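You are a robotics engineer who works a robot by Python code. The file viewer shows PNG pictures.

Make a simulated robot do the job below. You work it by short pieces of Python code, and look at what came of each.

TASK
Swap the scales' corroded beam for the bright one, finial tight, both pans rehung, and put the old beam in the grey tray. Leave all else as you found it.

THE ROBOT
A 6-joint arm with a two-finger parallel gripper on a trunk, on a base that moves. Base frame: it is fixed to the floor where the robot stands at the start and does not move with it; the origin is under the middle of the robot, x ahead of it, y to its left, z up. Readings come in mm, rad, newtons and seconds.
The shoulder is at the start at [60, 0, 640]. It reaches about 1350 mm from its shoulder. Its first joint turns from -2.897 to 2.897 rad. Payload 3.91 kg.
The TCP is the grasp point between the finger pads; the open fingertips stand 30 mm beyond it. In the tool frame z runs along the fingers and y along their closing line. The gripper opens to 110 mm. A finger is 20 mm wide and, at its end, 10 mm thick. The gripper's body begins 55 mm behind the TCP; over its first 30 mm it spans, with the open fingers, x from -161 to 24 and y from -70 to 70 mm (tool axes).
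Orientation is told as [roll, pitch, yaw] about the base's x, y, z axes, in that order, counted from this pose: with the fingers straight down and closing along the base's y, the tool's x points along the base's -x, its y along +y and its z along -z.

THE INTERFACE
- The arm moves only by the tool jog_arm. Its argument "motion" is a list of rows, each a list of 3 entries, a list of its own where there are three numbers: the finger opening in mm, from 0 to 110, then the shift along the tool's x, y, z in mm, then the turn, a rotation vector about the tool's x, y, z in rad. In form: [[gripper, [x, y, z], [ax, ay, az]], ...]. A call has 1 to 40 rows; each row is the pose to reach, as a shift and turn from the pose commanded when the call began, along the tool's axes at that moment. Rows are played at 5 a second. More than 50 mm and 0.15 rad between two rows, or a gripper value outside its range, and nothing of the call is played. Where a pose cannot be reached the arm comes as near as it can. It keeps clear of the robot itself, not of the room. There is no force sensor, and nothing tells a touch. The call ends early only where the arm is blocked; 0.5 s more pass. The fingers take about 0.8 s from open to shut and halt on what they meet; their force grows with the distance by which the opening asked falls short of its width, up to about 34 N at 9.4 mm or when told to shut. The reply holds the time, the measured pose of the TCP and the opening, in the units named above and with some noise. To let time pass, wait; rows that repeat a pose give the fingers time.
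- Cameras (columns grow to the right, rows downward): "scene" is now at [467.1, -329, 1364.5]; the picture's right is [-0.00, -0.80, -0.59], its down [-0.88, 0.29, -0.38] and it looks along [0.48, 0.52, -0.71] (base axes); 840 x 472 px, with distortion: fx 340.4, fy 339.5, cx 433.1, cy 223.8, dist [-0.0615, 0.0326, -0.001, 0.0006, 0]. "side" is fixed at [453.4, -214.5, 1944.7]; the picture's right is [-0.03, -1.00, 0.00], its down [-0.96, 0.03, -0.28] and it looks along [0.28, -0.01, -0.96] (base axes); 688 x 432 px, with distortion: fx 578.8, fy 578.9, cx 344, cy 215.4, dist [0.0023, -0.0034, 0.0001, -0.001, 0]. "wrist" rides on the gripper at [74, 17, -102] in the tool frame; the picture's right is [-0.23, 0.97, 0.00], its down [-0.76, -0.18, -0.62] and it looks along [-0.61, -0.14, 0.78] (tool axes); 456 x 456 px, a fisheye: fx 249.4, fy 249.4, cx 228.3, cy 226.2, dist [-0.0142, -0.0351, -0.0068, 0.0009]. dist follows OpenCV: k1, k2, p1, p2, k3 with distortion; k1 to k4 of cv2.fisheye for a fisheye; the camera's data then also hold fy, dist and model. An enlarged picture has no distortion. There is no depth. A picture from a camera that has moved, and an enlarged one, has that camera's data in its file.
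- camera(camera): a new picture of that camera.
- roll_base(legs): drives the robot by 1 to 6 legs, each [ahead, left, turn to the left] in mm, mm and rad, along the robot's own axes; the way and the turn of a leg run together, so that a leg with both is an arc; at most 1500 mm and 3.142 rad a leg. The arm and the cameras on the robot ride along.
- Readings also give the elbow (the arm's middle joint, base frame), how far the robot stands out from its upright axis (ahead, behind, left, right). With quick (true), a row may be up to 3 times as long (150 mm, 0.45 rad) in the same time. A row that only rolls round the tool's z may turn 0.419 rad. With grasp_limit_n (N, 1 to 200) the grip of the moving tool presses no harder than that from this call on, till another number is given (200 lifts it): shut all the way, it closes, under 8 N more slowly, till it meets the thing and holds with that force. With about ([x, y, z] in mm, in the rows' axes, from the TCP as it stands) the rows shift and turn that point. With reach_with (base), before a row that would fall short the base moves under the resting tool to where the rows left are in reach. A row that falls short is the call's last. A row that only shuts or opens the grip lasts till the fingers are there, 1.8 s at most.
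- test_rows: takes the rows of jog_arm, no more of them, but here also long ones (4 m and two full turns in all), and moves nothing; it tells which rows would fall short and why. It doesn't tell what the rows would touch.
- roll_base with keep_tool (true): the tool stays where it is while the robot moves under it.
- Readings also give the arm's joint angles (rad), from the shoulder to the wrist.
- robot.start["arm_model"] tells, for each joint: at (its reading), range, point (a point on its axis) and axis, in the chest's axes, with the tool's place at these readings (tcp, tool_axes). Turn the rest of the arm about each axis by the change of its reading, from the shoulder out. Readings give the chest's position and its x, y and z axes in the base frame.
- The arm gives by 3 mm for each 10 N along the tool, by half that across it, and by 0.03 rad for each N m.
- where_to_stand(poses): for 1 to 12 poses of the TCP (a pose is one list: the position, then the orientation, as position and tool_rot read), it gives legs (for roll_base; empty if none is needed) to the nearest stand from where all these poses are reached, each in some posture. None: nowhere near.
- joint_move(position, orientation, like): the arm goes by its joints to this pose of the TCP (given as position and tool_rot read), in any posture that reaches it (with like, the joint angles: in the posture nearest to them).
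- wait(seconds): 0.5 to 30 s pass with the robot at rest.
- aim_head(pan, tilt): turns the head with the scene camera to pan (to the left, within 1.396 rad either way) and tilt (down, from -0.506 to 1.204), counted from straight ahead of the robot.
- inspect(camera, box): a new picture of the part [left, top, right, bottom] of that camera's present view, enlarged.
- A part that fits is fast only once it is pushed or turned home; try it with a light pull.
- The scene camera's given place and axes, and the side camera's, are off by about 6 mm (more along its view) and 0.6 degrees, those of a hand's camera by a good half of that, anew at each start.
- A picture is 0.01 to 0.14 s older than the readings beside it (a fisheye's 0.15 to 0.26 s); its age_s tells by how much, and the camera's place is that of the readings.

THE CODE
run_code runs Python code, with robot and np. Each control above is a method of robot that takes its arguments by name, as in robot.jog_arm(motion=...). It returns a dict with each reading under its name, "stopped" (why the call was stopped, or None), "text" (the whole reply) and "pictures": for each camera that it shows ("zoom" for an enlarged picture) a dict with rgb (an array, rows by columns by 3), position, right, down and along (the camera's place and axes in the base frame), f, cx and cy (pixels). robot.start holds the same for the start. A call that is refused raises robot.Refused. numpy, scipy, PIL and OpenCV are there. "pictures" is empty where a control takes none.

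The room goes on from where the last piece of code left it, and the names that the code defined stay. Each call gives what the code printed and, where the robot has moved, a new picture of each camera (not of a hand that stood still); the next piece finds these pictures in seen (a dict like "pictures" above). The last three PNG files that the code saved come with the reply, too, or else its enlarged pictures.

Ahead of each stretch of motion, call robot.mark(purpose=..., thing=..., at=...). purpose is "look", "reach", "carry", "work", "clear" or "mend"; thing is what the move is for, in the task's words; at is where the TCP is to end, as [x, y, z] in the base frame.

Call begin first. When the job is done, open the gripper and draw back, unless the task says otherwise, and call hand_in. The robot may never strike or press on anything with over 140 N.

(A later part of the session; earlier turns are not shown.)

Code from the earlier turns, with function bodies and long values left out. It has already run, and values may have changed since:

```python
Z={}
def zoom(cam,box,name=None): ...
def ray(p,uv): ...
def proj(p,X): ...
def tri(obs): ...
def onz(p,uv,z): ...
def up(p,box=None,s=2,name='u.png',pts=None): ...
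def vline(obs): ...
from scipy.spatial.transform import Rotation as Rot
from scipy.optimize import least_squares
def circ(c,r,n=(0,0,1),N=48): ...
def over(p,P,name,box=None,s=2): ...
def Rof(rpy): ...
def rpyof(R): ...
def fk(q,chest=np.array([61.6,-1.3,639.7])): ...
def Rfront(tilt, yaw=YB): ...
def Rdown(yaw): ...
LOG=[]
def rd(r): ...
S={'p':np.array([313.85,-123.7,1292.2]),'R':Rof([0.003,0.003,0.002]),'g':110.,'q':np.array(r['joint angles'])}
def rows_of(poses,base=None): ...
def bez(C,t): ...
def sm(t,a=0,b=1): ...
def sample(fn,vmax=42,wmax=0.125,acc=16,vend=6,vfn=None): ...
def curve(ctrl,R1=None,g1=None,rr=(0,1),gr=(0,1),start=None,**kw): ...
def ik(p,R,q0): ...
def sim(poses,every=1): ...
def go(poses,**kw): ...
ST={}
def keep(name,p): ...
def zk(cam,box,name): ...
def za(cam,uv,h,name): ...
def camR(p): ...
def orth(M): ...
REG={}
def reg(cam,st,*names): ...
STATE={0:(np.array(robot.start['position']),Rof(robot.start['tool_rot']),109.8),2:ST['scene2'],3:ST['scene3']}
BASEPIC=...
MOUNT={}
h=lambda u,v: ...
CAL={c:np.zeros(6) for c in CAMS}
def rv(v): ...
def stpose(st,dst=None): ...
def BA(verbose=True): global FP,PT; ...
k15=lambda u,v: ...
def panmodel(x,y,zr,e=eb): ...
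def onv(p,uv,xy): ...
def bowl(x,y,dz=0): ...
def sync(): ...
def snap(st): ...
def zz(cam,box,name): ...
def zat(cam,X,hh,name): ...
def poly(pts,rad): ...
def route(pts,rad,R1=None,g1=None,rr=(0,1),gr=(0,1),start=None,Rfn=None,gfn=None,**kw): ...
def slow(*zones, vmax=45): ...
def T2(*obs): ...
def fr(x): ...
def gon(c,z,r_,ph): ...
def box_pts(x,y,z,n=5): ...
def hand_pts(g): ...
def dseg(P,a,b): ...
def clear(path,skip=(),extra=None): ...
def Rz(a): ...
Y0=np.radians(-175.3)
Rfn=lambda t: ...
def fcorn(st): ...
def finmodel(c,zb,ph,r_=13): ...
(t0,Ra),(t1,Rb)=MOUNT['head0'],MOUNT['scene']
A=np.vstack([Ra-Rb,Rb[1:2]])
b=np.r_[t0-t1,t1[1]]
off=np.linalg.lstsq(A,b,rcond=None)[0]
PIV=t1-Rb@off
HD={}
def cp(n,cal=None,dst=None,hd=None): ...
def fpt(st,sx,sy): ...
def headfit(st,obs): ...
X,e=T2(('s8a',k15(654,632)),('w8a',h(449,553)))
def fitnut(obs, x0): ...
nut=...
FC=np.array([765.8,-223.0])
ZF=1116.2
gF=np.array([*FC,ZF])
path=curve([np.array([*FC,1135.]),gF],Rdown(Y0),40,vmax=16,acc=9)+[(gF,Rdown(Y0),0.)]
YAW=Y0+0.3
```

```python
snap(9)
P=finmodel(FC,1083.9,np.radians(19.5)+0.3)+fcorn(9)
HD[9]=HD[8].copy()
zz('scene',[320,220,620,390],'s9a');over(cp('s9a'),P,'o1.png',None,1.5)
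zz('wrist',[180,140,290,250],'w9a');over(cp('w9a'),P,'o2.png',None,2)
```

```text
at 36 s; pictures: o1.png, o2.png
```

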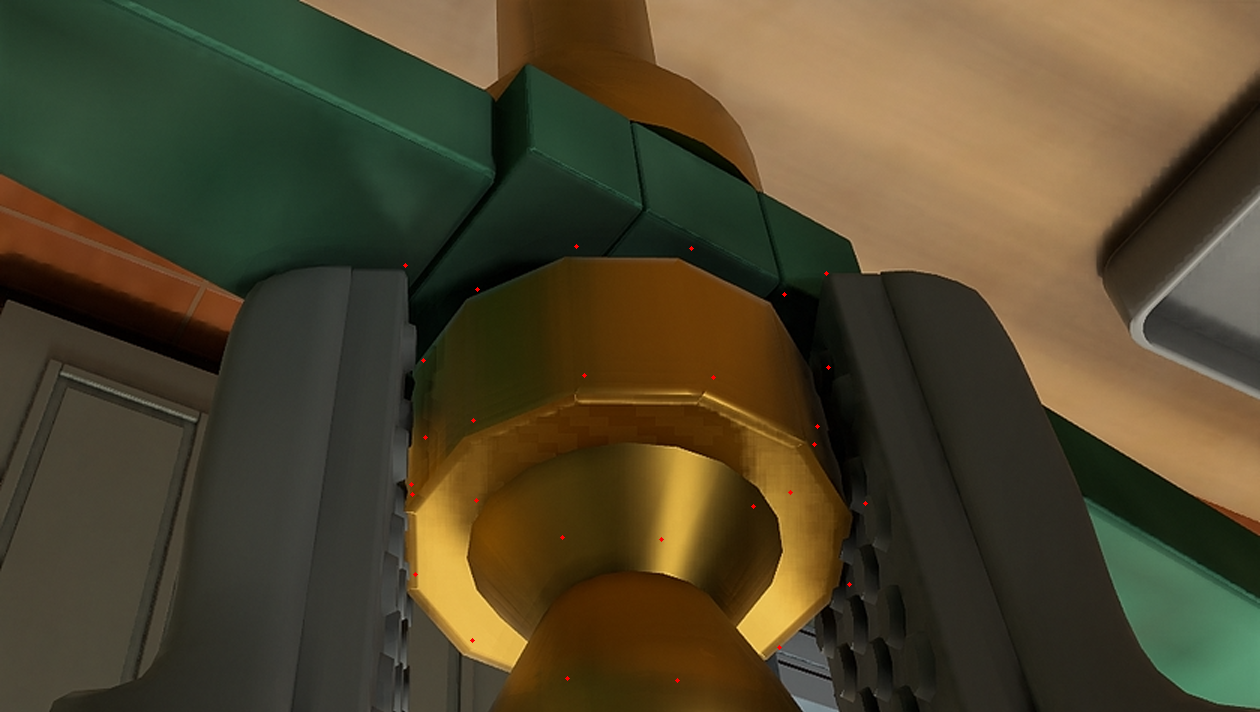

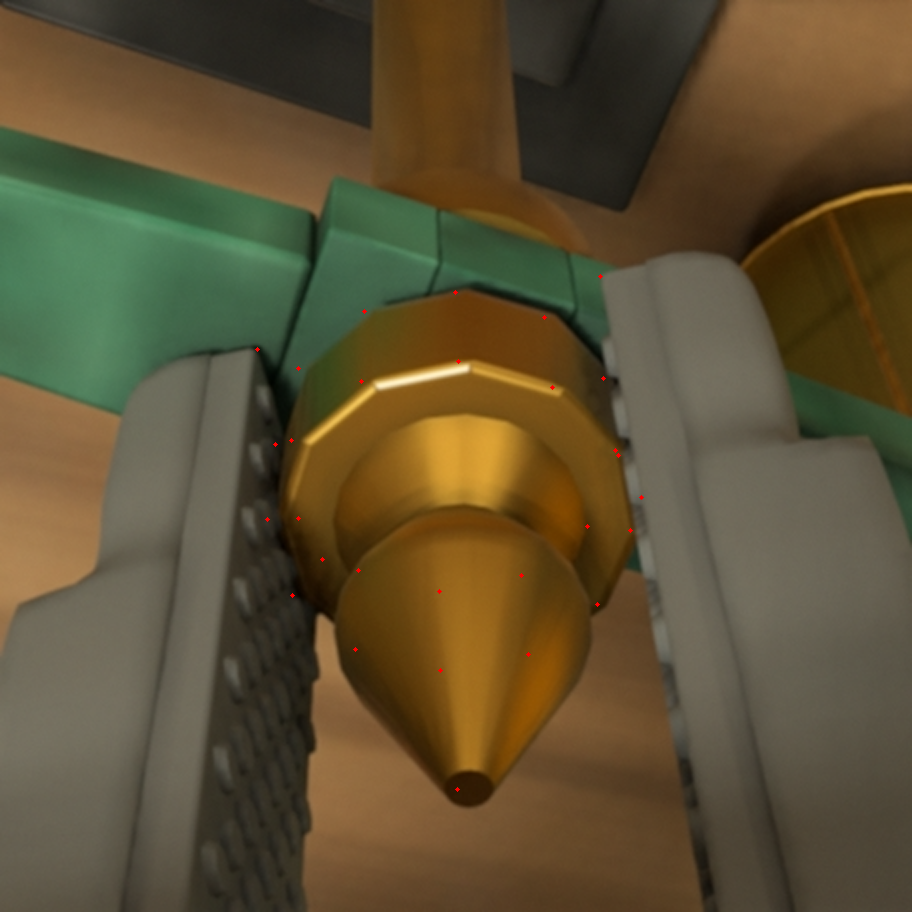

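```python
def rollrows(y0,y1,c,z0,z1,g,wmax=0.36,acc=0.13,gfn=None):
    L=abs(y1-y0);s=np.linspace(0,L,401);sc=(s[1:]+s[:-1])/2
    v=np.minimum(wmax,np.minimum(np.sqrt(2*acc*sc+1e-3),np.sqrt(2*acc*(L-sc)+1e-3)))
    T=np.r_[0,np.cumsum(np.diff(s)/v)];n=int(np.ceil(T[-1]))
    out=[]
    for k in range(1,n+1):
        t=np.interp(T[-1]*k/n,T,s)/L
        out.append((np.array([c[0],c[1],z0+(z1-z0)*t]),Rdown(y0+(y1-y0)*t),g if gfn is None else gfn(t)))
    return out
Y1=np.radians(109.7)
path=rollrows(YAW,Y1,FC,ZF,ZF+1.8,0.)
print(len(path),robot.test_rows(motion=rows_of(path))['text'])
r=go(path);YAW=Y1;TURN=Y1-Y0
snap(10)
zz('scene',[320,220,620,390],'s10a');up('s10a',None,1.5,'o1.png')
zz('wrist',[180,140,290,250],'w10a');up('w10a',None,2,'o2.png')
```

```text
16 would fall short: row 11, 12, 13, 14, 15, 16 (row 11: the arm would meet the robot's body; short by 0.0 mm and 2.374 rad; another posture of the arm reaches the last pose; with reach_with the robot looks for a place from which the rows are in reach)
t 39.3 pos [ 766.3 -223.9 1116.4] err [ 0.5 -0.9 -1.6] rot err mrad [-1.3  0.6 -6.6] gap 24.5 q [ 0.59  0.5   0.    0.8   0.    1.83 -2.5 ]
at 39 s; pictures: scene, wrist, side, o1.png, o2.png
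```

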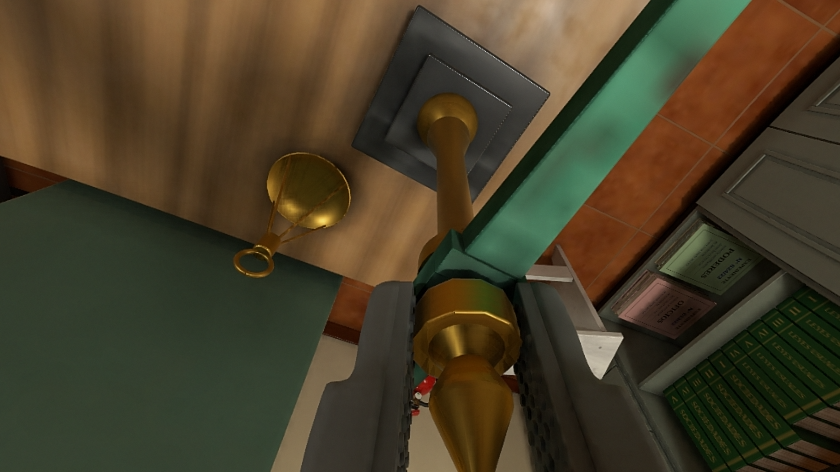

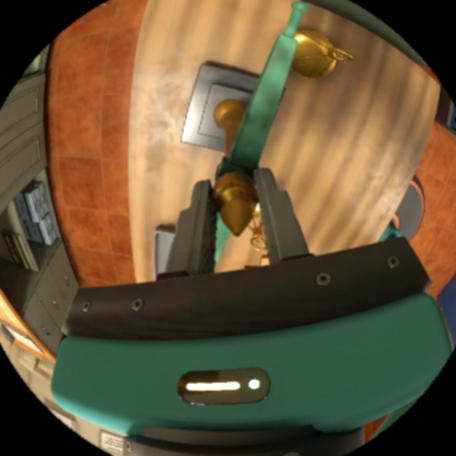

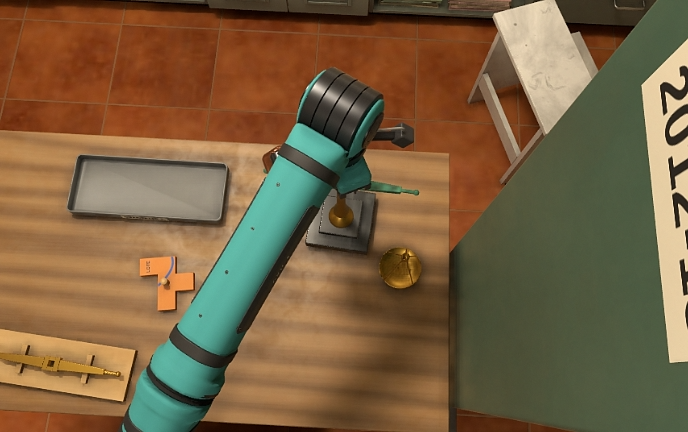

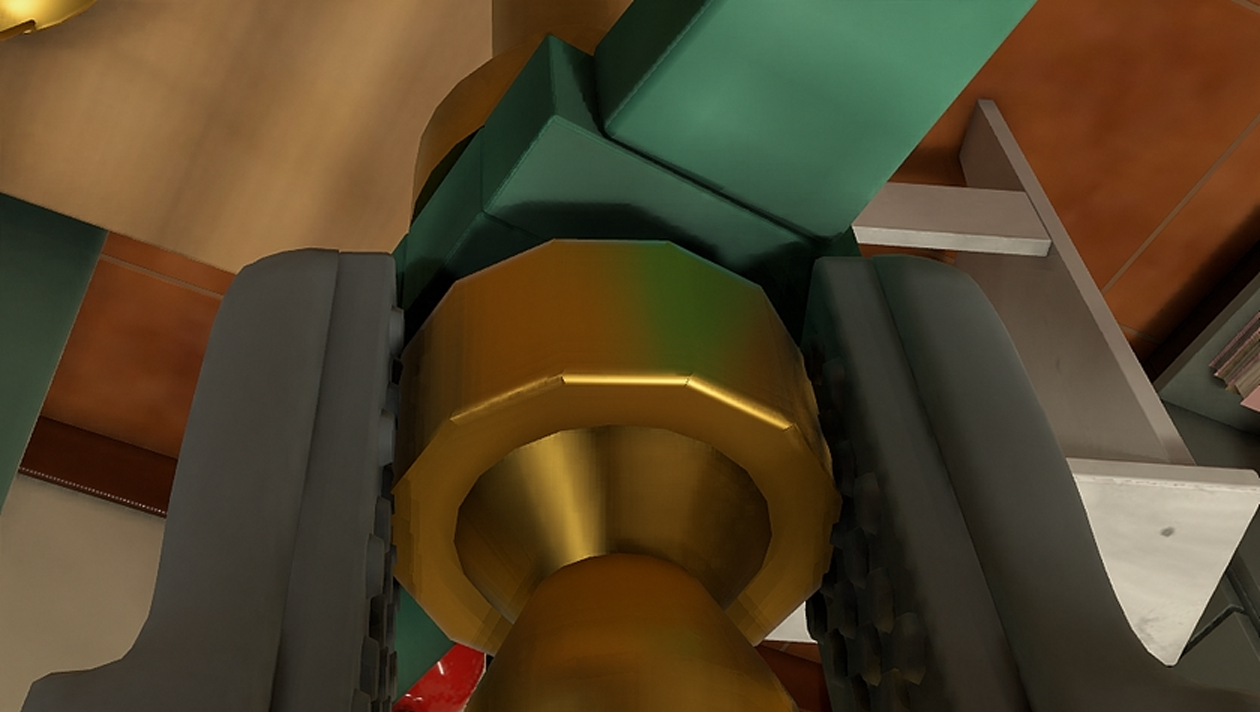

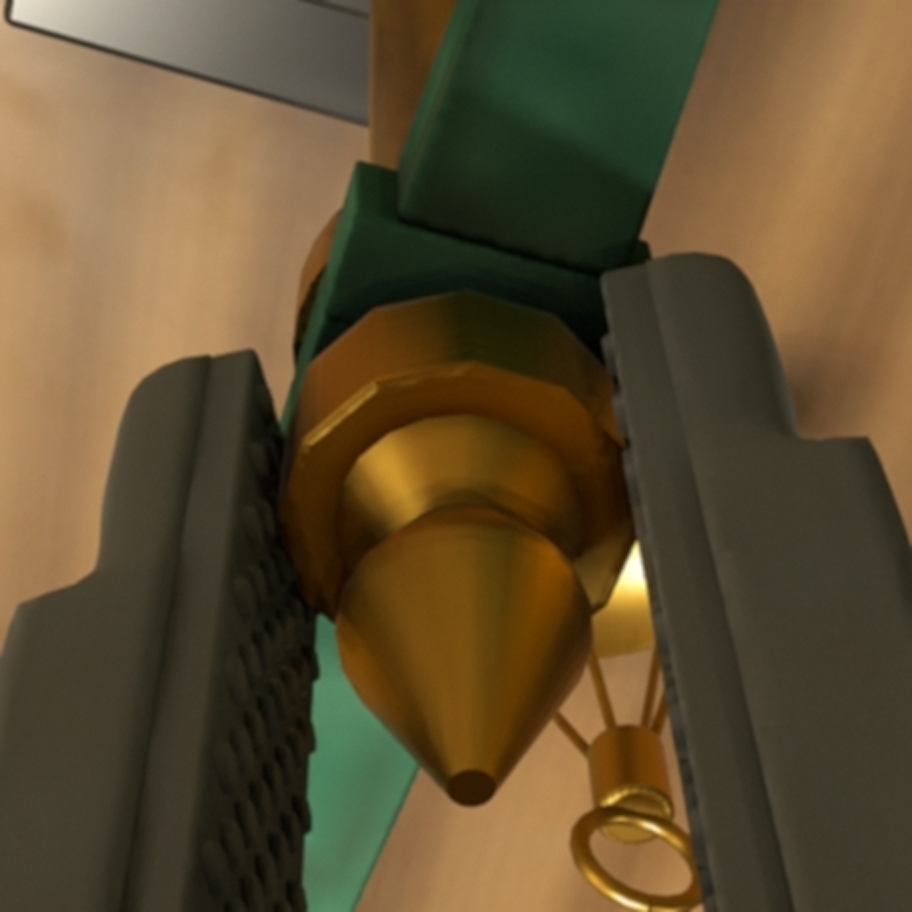

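```python
def rows_of(poses,base=None):
    p0,R_=(S['p'],S['R']) if base is None else base
    out=[];prev=np.zeros(3)
    for p,R,g in poses:
        w=Rot.from_matrix(R_.T@R).as_rotvec();a=np.linalg.norm(w)
        if a>1e-6:
            alt=w*(1-2*np.pi/a)
            if np.linalg.norm(alt-prev)<np.linalg.norm(w-prev): w=alt
        prev=w
        out.append([float(np.clip(g,0,110)),[float(x) for x in R_.T@(p-p0)],[float(x) for x in w]])
    return out
def ok(path):
    t=robot.test_rows(motion=rows_of(path[:40]))['text']
    assert t.startswith('every row'),t
YA=Y1-np.radians(270)
def stroke(z0,z1,ya=YA,yb=Y1):
    global YAW,TURN
    back=[(S['p'].copy(),S['R'].copy(),36.)]+rollrows(YAW,ya,FC,S['p'][2],z0,36.,wmax=0.41,acc=0.2)
    back+=[(back[-1][0],back[-1][1],0.)]
    fwd=rollrows(ya,yb,FC,z0,z1,0.)
    ok(back+fwd);r=go(back+fwd);YAW=yb;TURN+=yb-ya;print('turned',np.degrees(TURN));return r
r=stroke(1117.2,1120.3)
snap(11)
zz('scene',[320,220,620,390],'s11a');up('s11a',None,1.5,'o1.png')
zz('wrist',[180,140,290,250],'w11a');up('w11a',None,2,'o2.png')
```

```text
t 47.1 pos [ 765.7 -223.6 1118.6] err [-0.1 -0.6 -1.7] rot err mrad [ 0.3 -0.9  2.4] gap 24.5 q [ 0.59  0.5   0.    0.8   0.    1.84 -2.51]
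turned 555.0000000000001
at 47 s; pictures: scene, wrist, side, o1.png, o2.png
```

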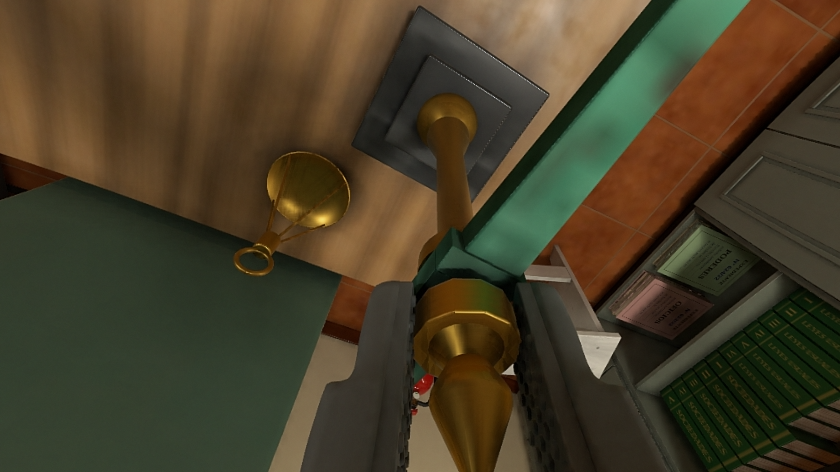

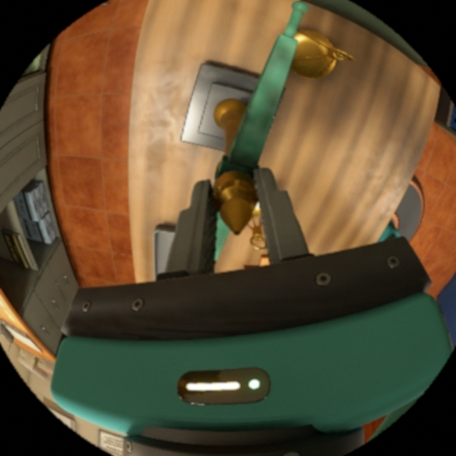

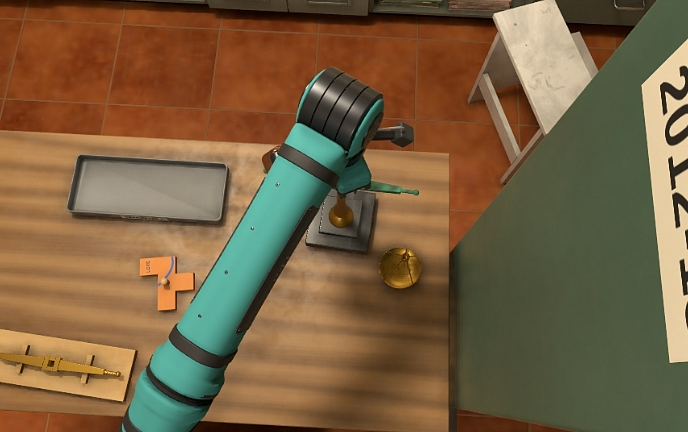

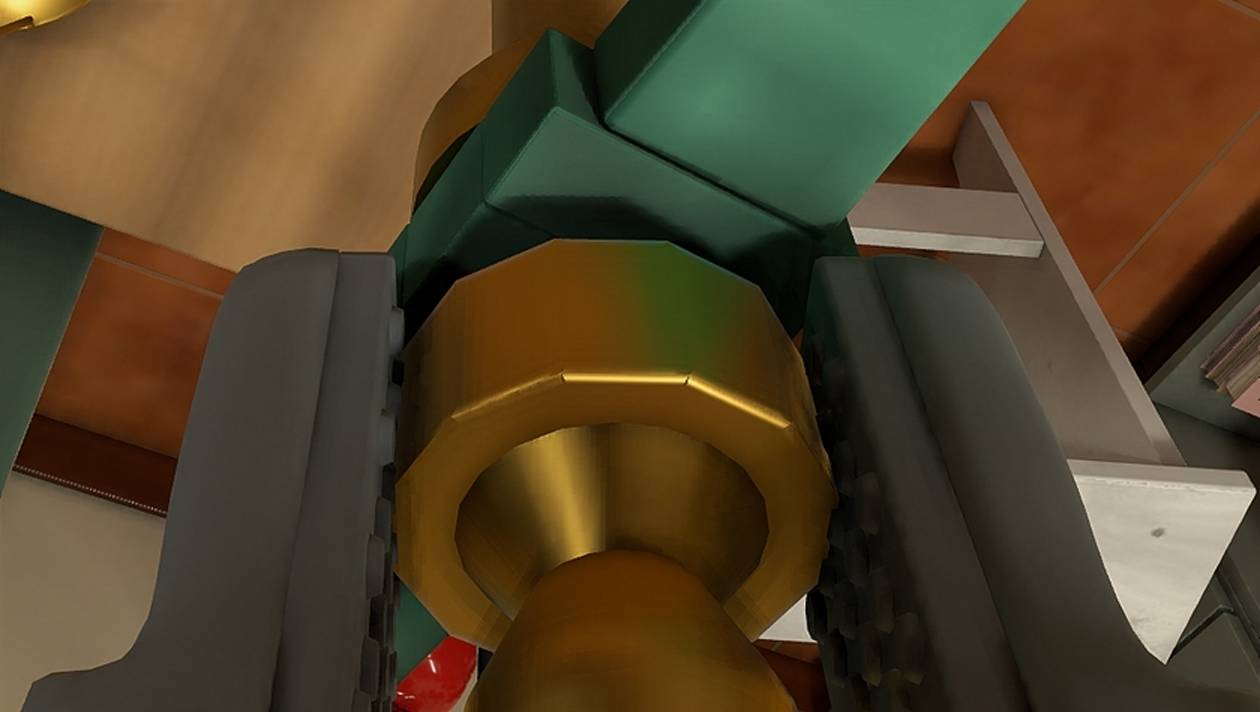

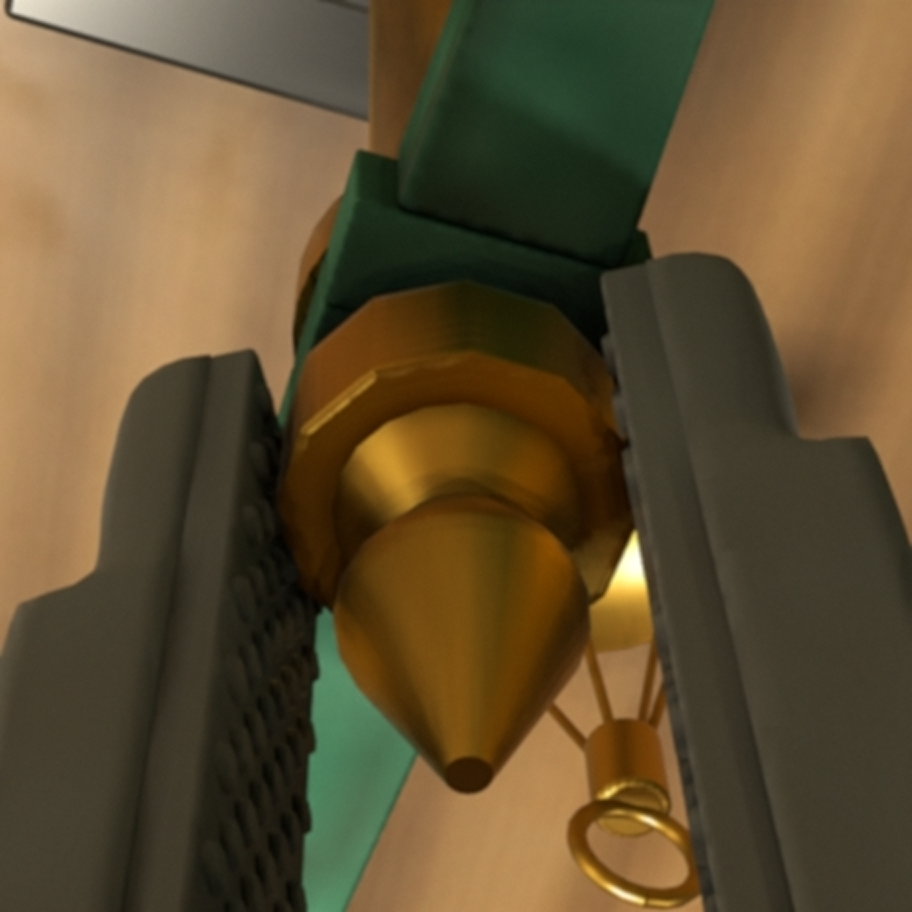

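```python
headfit(9,[((-1,1),'s9a',k15(406,270)),((-1,-1),'s9a',k15(830,275))])
for st in (10,11): headfit(st,[((-1,1),f's{st}a',k15(394,253)),((-1,-1),f's{st}a',k15(816,257))])
def hubz(n,uv,c,rad=18.44):
    p=cp(n);s=least_squares(lambda z:[np.linalg.norm(onz(p,uv,z[0])[:2]-c[:2])-rad],[1084.]);return s.x[0]
data={9:([(576,398),(704,399),(803,446),(466,441)],[(470,366),(377,385),(307,443),(560,392)],(529,148),(327,227)),
10:([(563,380),(690,381),(789,428),(453,420)],[(469,367),(376,386),(305,445)],(556,114),(352,212)),
11:([(564,378),(688,379),(787,426),(455,418)],[(467,356),(375,376),(303,435)],(557,106),(352,202))}
for st,(a,b,c,d) in data.items():
    yaw=rpyof(STATE[st][1])[2]
    n=fitnut([(f's{st}a',k15(*q)) for q in a]+[(f'w{st}a',h(*q)) for q in b],[766,-223,1099.5,yaw+np.radians(15),12.8])
    z1,z2=hubz(f's{st}a',k15(*c),n),hubz(f'w{st}a',h(*d),n)
    print(st,'tool',STATE[st][1].T@(n[:3]-STATE[st][0]),'hub',z1,z2,'nut top over hub',n[2]-z1,n[2]-z2)
```

```text
head 9 [-12.6   2.7] res [ 1.  -1.  -1.1  1. ]
head 10 [-7.6  8.8] res [ 0.3 -0.9 -0.4  0.9]
head 11 [-7.6  8.8] res [ 0.3 -0.9 -0.4  0.9]
nut [ 766.29 -223.63 1099.17] -143.6 12.65 rms 0.68
9 tool [-0.423 -0.059 16.43 ] hub 1084.4265864923477 1084.067244885661 nut top over hub 14.742848586123273 15.102190192809985
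nut [ 766.22 -223.47 1100.01] 123.9 12.63 rms 0.62
10 tool [-0.449 -0.083 16.388] hub 1084.3424960190812 1084.4252125143878 nut top over hub 15.668830507223447 15.586114011916834
nut [ 765.84 -223.58 1101.59] 124.3 12.61 rms 0.61
11 tool [ 0.031 -0.122 17.008] hub 1084.9833718925315 1086.0954042296955 nut top over hub 16.608755274155328 15.496722936991318
at 47 s; pictures: none, as the robot has not moved
```

```python
r=stroke(1117.8,1121.5)
snap(12)
zz('scene',[320,220,620,390],'s12a');up('s12a',None,1.5,'o1.png')
zz('wrist',[180,140,290,250],'w12a');up('w12a',None,2,'o2.png')
```

```text
t 54.8 pos [ 765.9 -224.1 1118.7] err [ 0.1 -1.1 -2.8] rot err mrad [-3.8 -1.4  5.4] gap 24.5 q [ 0.59  0.5   0.    0.79  0.    1.84 -2.51]
turned 825.0000000000001
at 55 s; pictures: scene, wrist, side, o1.png, o2.png
```

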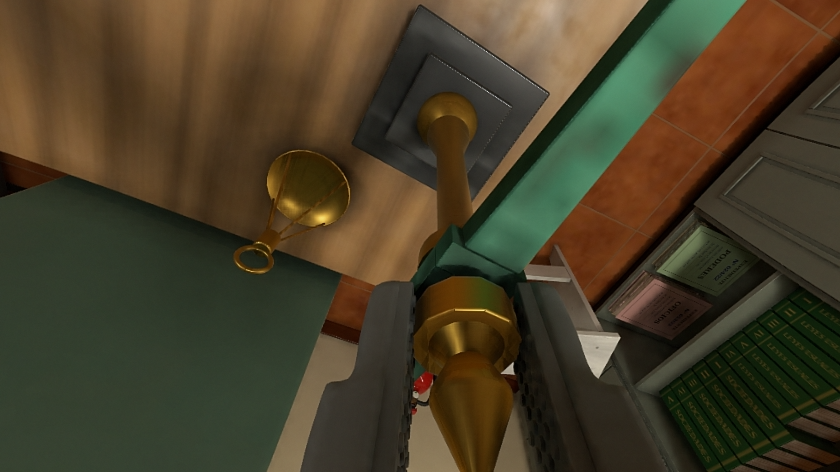

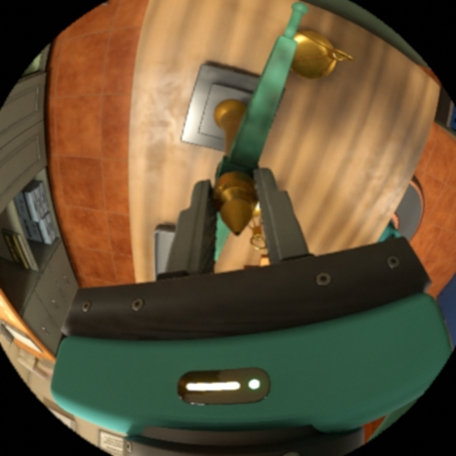

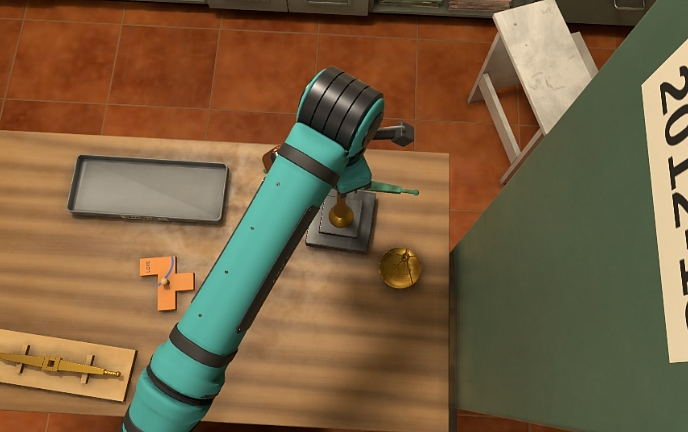

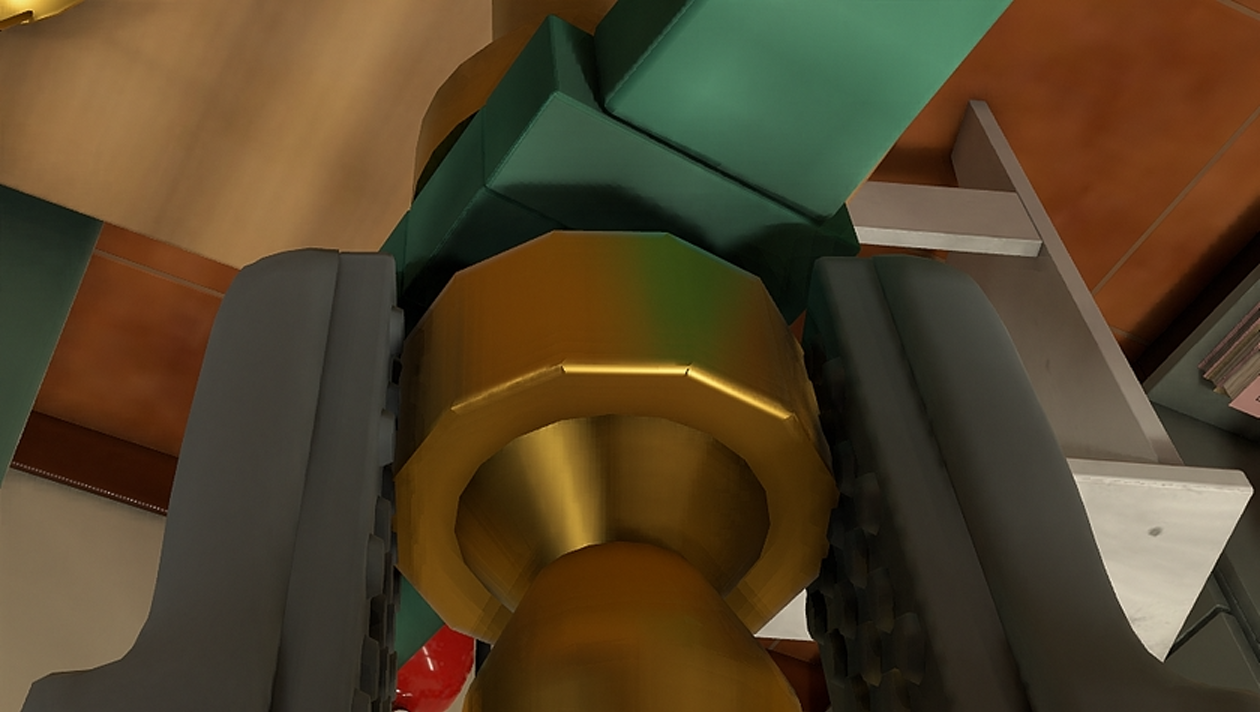

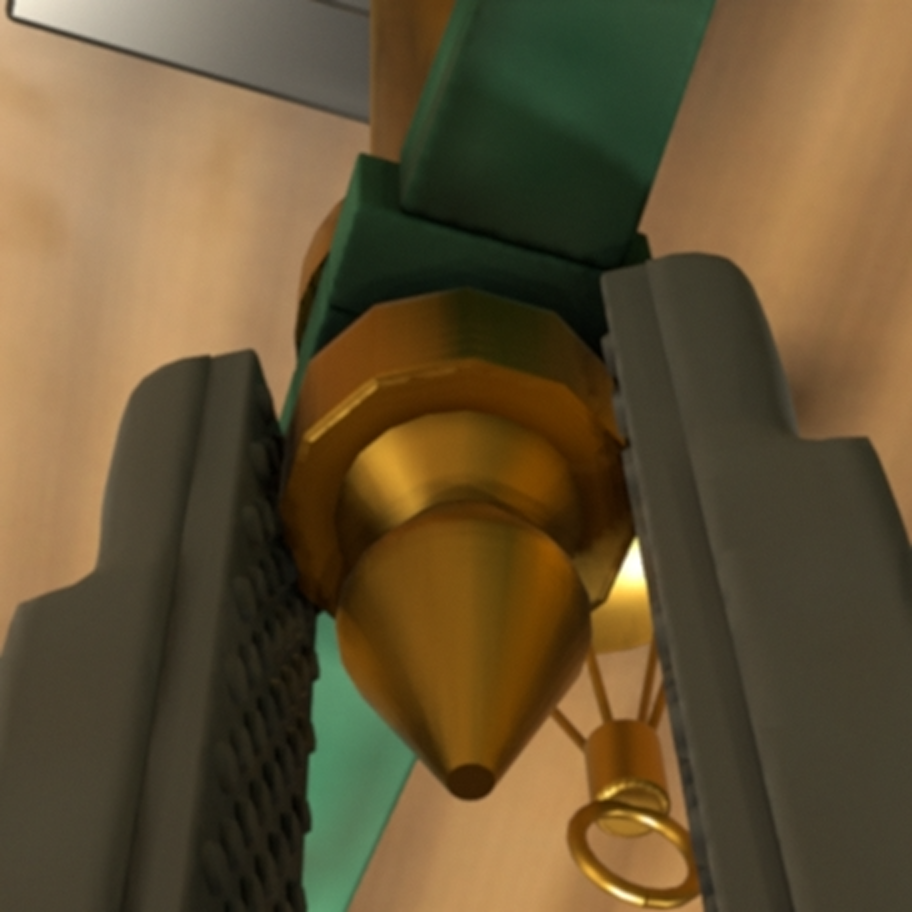

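```python
r=stroke(1118.4,1122.2)
snap(13)
zz('scene',[320,220,620,390],'s13a');up('s13a',None,1.5,'o1.png')
zz('wrist',[180,140,290,250],'w13a');up('w13a',None,2,'o2.png')
```

```text
t 62.6 pos [ 766.  -224.  1118.9] err [ 0.2 -1.  -3.3] rot err mrad [-1.3  0.6  0.4] gap 24.5 q [ 0.59  0.5   0.    0.79  0.    1.84 -2.5 ]
turned 1095.0
at 63 s; pictures: scene, wrist, side, o1.png, o2.png
```

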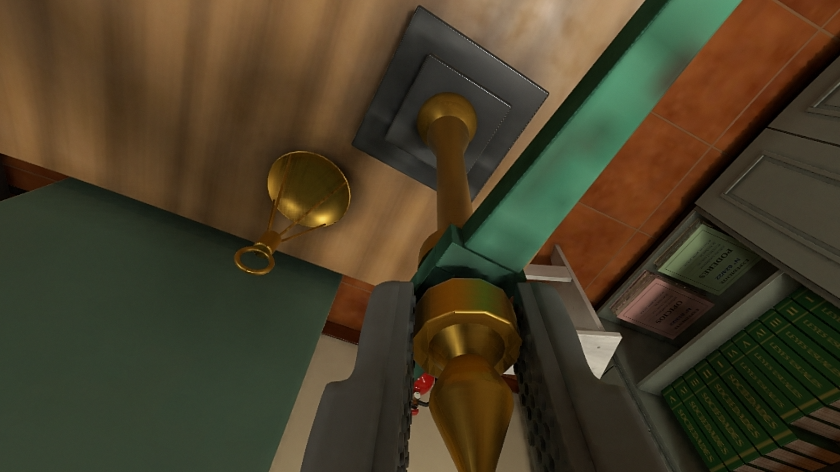

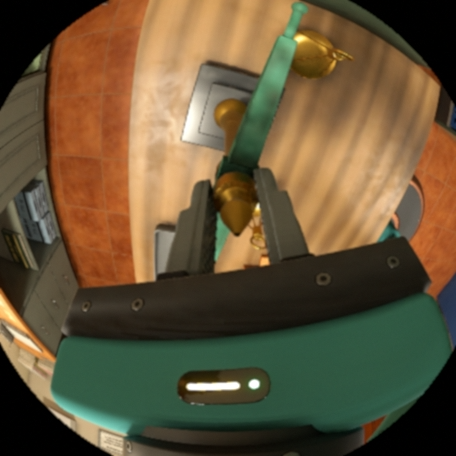

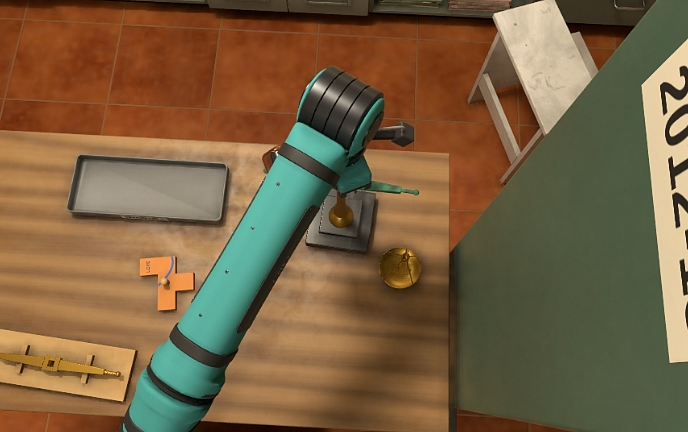

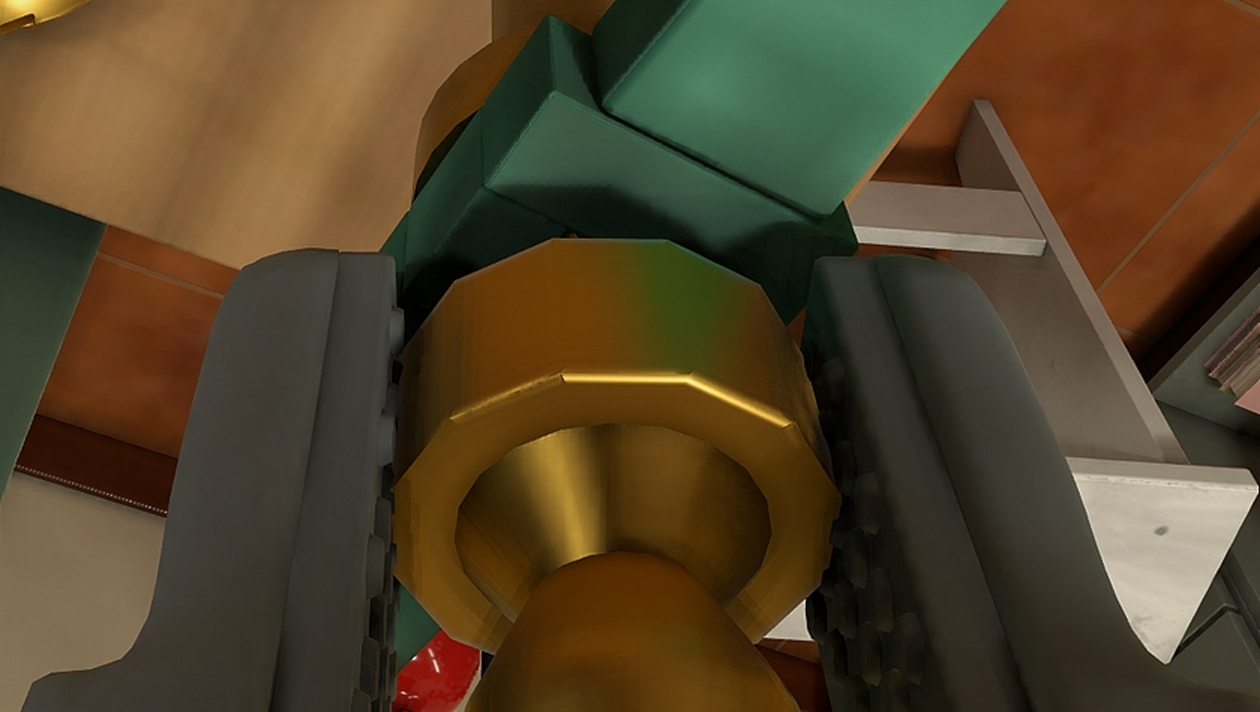

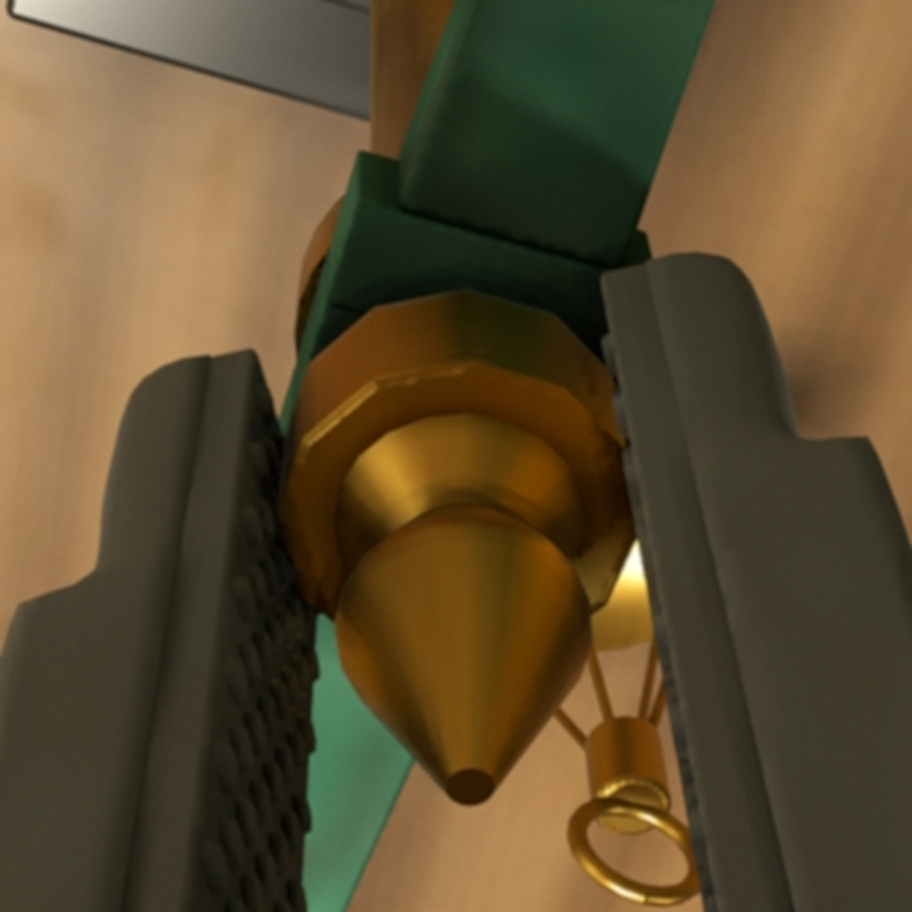

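```python
r=stroke(1119.2,1122.8)
snap(14)
zz('scene',[320,220,620,390],'s14a');up('s14a',None,1.5,'o1.png')
```

```text
t 70.3 pos [ 766.5 -224.  1119.2] err [ 0.7 -1.  -3.6] rot err mrad [0.  0.  1.4] gap 24.5 q [ 0.59  0.51  0.    0.79 -0.    1.84 -2.51]
turned 1365.0
at 70 s; pictures: scene, wrist, side, o1.png
```

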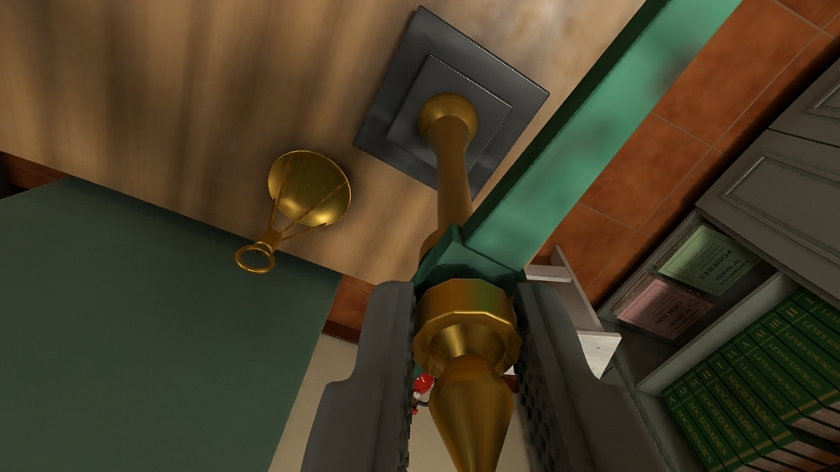

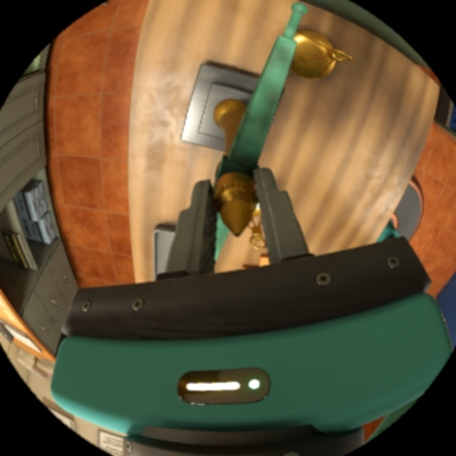

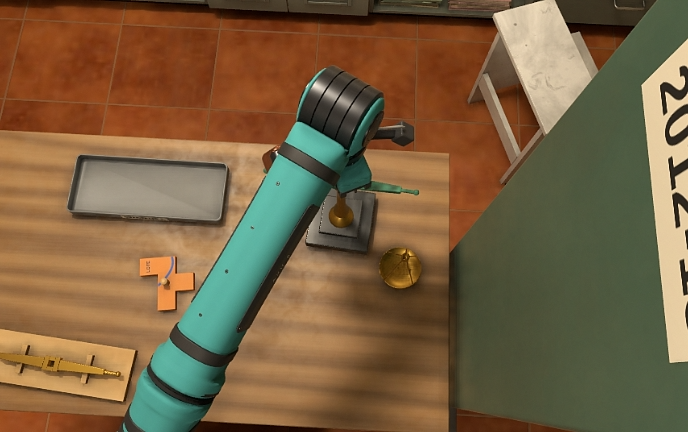

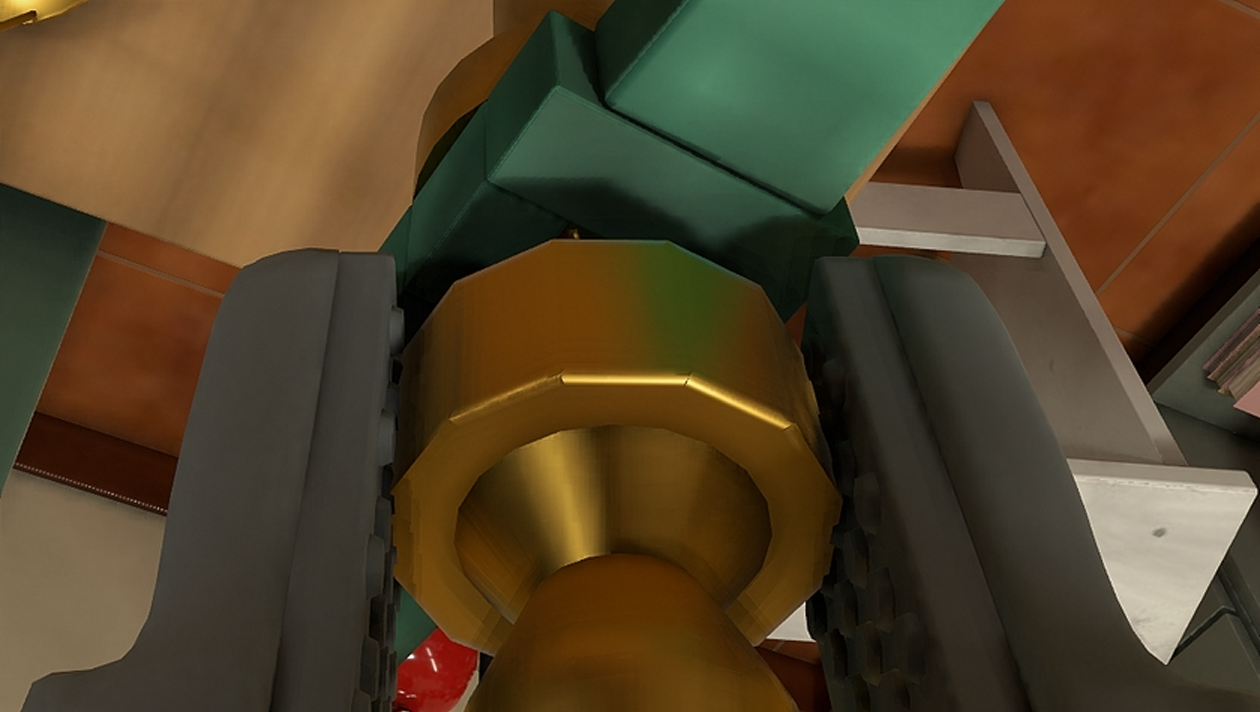

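```python
r=stroke(1119.9,1123.2)
snap(15)
zz('scene',[320,220,620,390],'s15a');up('s15a',None,1.5,'o1.png')
```

```text
t 78.1 pos [ 765.4 -222.5 1122.9] err [-0.4  0.5 -0.3] rot err mrad [5.  0.8 3.4] gap 24.5 q [ 0.59  0.51  0.    0.77  0.    1.86 -2.51]
turned 1634.9999999999998
at 78 s; pictures: scene, wrist, side, o1.png
```

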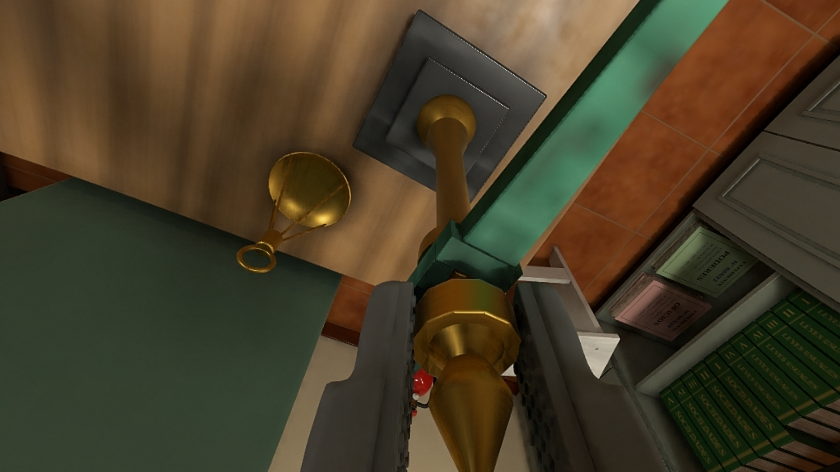

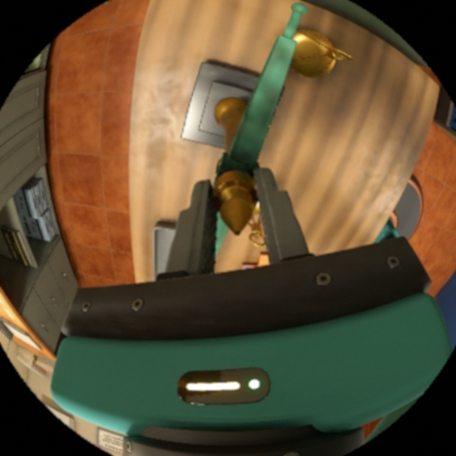

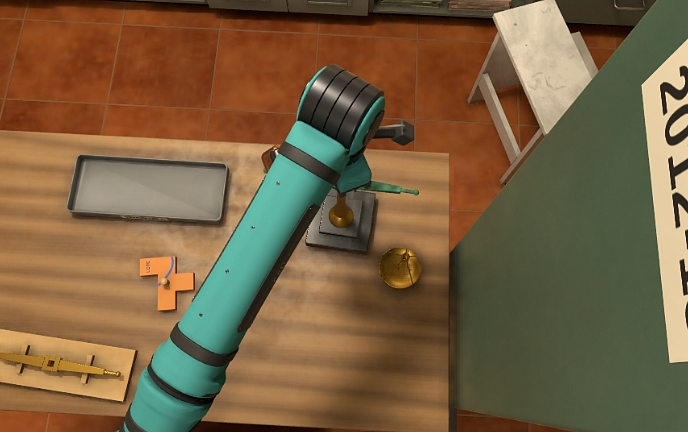

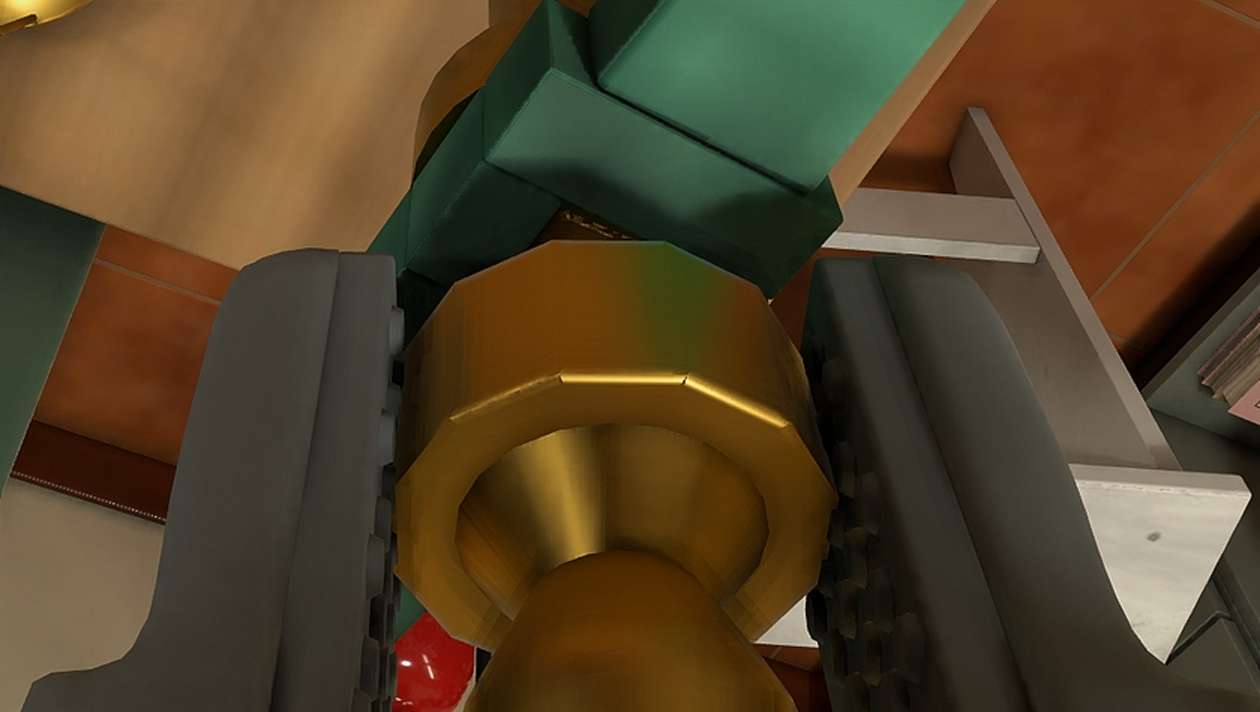

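```python
FIN_OFF=(S['p'].copy(),S['pm'].copy())
PK=np.array([585.,-180.])
hov=np.array([*PK,850+31.2+7])
g0=S['p'].copy()
path=route([np.array([*FC,1156.]),np.array([*(FC+(PK-FC)*0.95),1130.]),hov],[(12,40),(95,130)],vmax=42,acc=14,vfn=slow((g0,14,8),(hov,15,10)))
sim(path,3);clear(path[3:],skip=('finial',));ok(path)
robot.mark(purpose='carry',thing='finial',at=[585,-180,881])
r=go(path)
snap(16)
zz('side',[305,155,375,205],'d16');up('d16',None,1.5,'o1.png')
zz('wrist',[150,110,320,280],'w16a');up('w16a',None,2,'o2.png')
```

```text
0 [ 766. -223. 1130.] 0 [ 0.59  0.53  0.    0.74 -0.    1.87 -2.5 ] wrist [ 766. -223. 1335.]
3 [ 736. -216. 1151.] 0 [ 0.6   0.48  0.    0.79 -0.    1.88 -2.52] wrist [ 736. -216. 1356.]
6 [ 627. -190. 1115.] 0 [ 0.66  0.23  0.    1.22 -0.    1.7  -2.57] wrist [ 627. -190. 1320.]
9 [ 589. -181. 1004.] 0 [ 0.68  0.15  0.    1.53 -0.    1.47 -2.6 ] wrist [ 589. -181. 1209.]
12 [ 586. -180.  916.] 0 [ 0.68  0.16  0.    1.68 -0.    1.31 -2.6 ] wrist [ 586. -180. 1121.]
15 [ 585. -180.  888.] 0 [ 0.68  0.17  0.    1.72 -0.    1.26 -2.6 ] wrist [ 585. -180. 1093.]
{'beam': (35, 0), 'pillar': (24, 0), 'panL': (74, 9), 'panR': (62, 12), 'table': (8, 12), 'shelf': (129, 0)}
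t 81.7 pos [ 584.  -180.5  889.7] err [-1.  -0.5  1.5] rot err mrad [6.3 0.1 1.4] gap 24.5 q [ 0.69  0.16  0.    1.72  0.    1.26 -2.6 ]
at 82 s; pictures: scene, wrist, side, o1.png, o2.png
```

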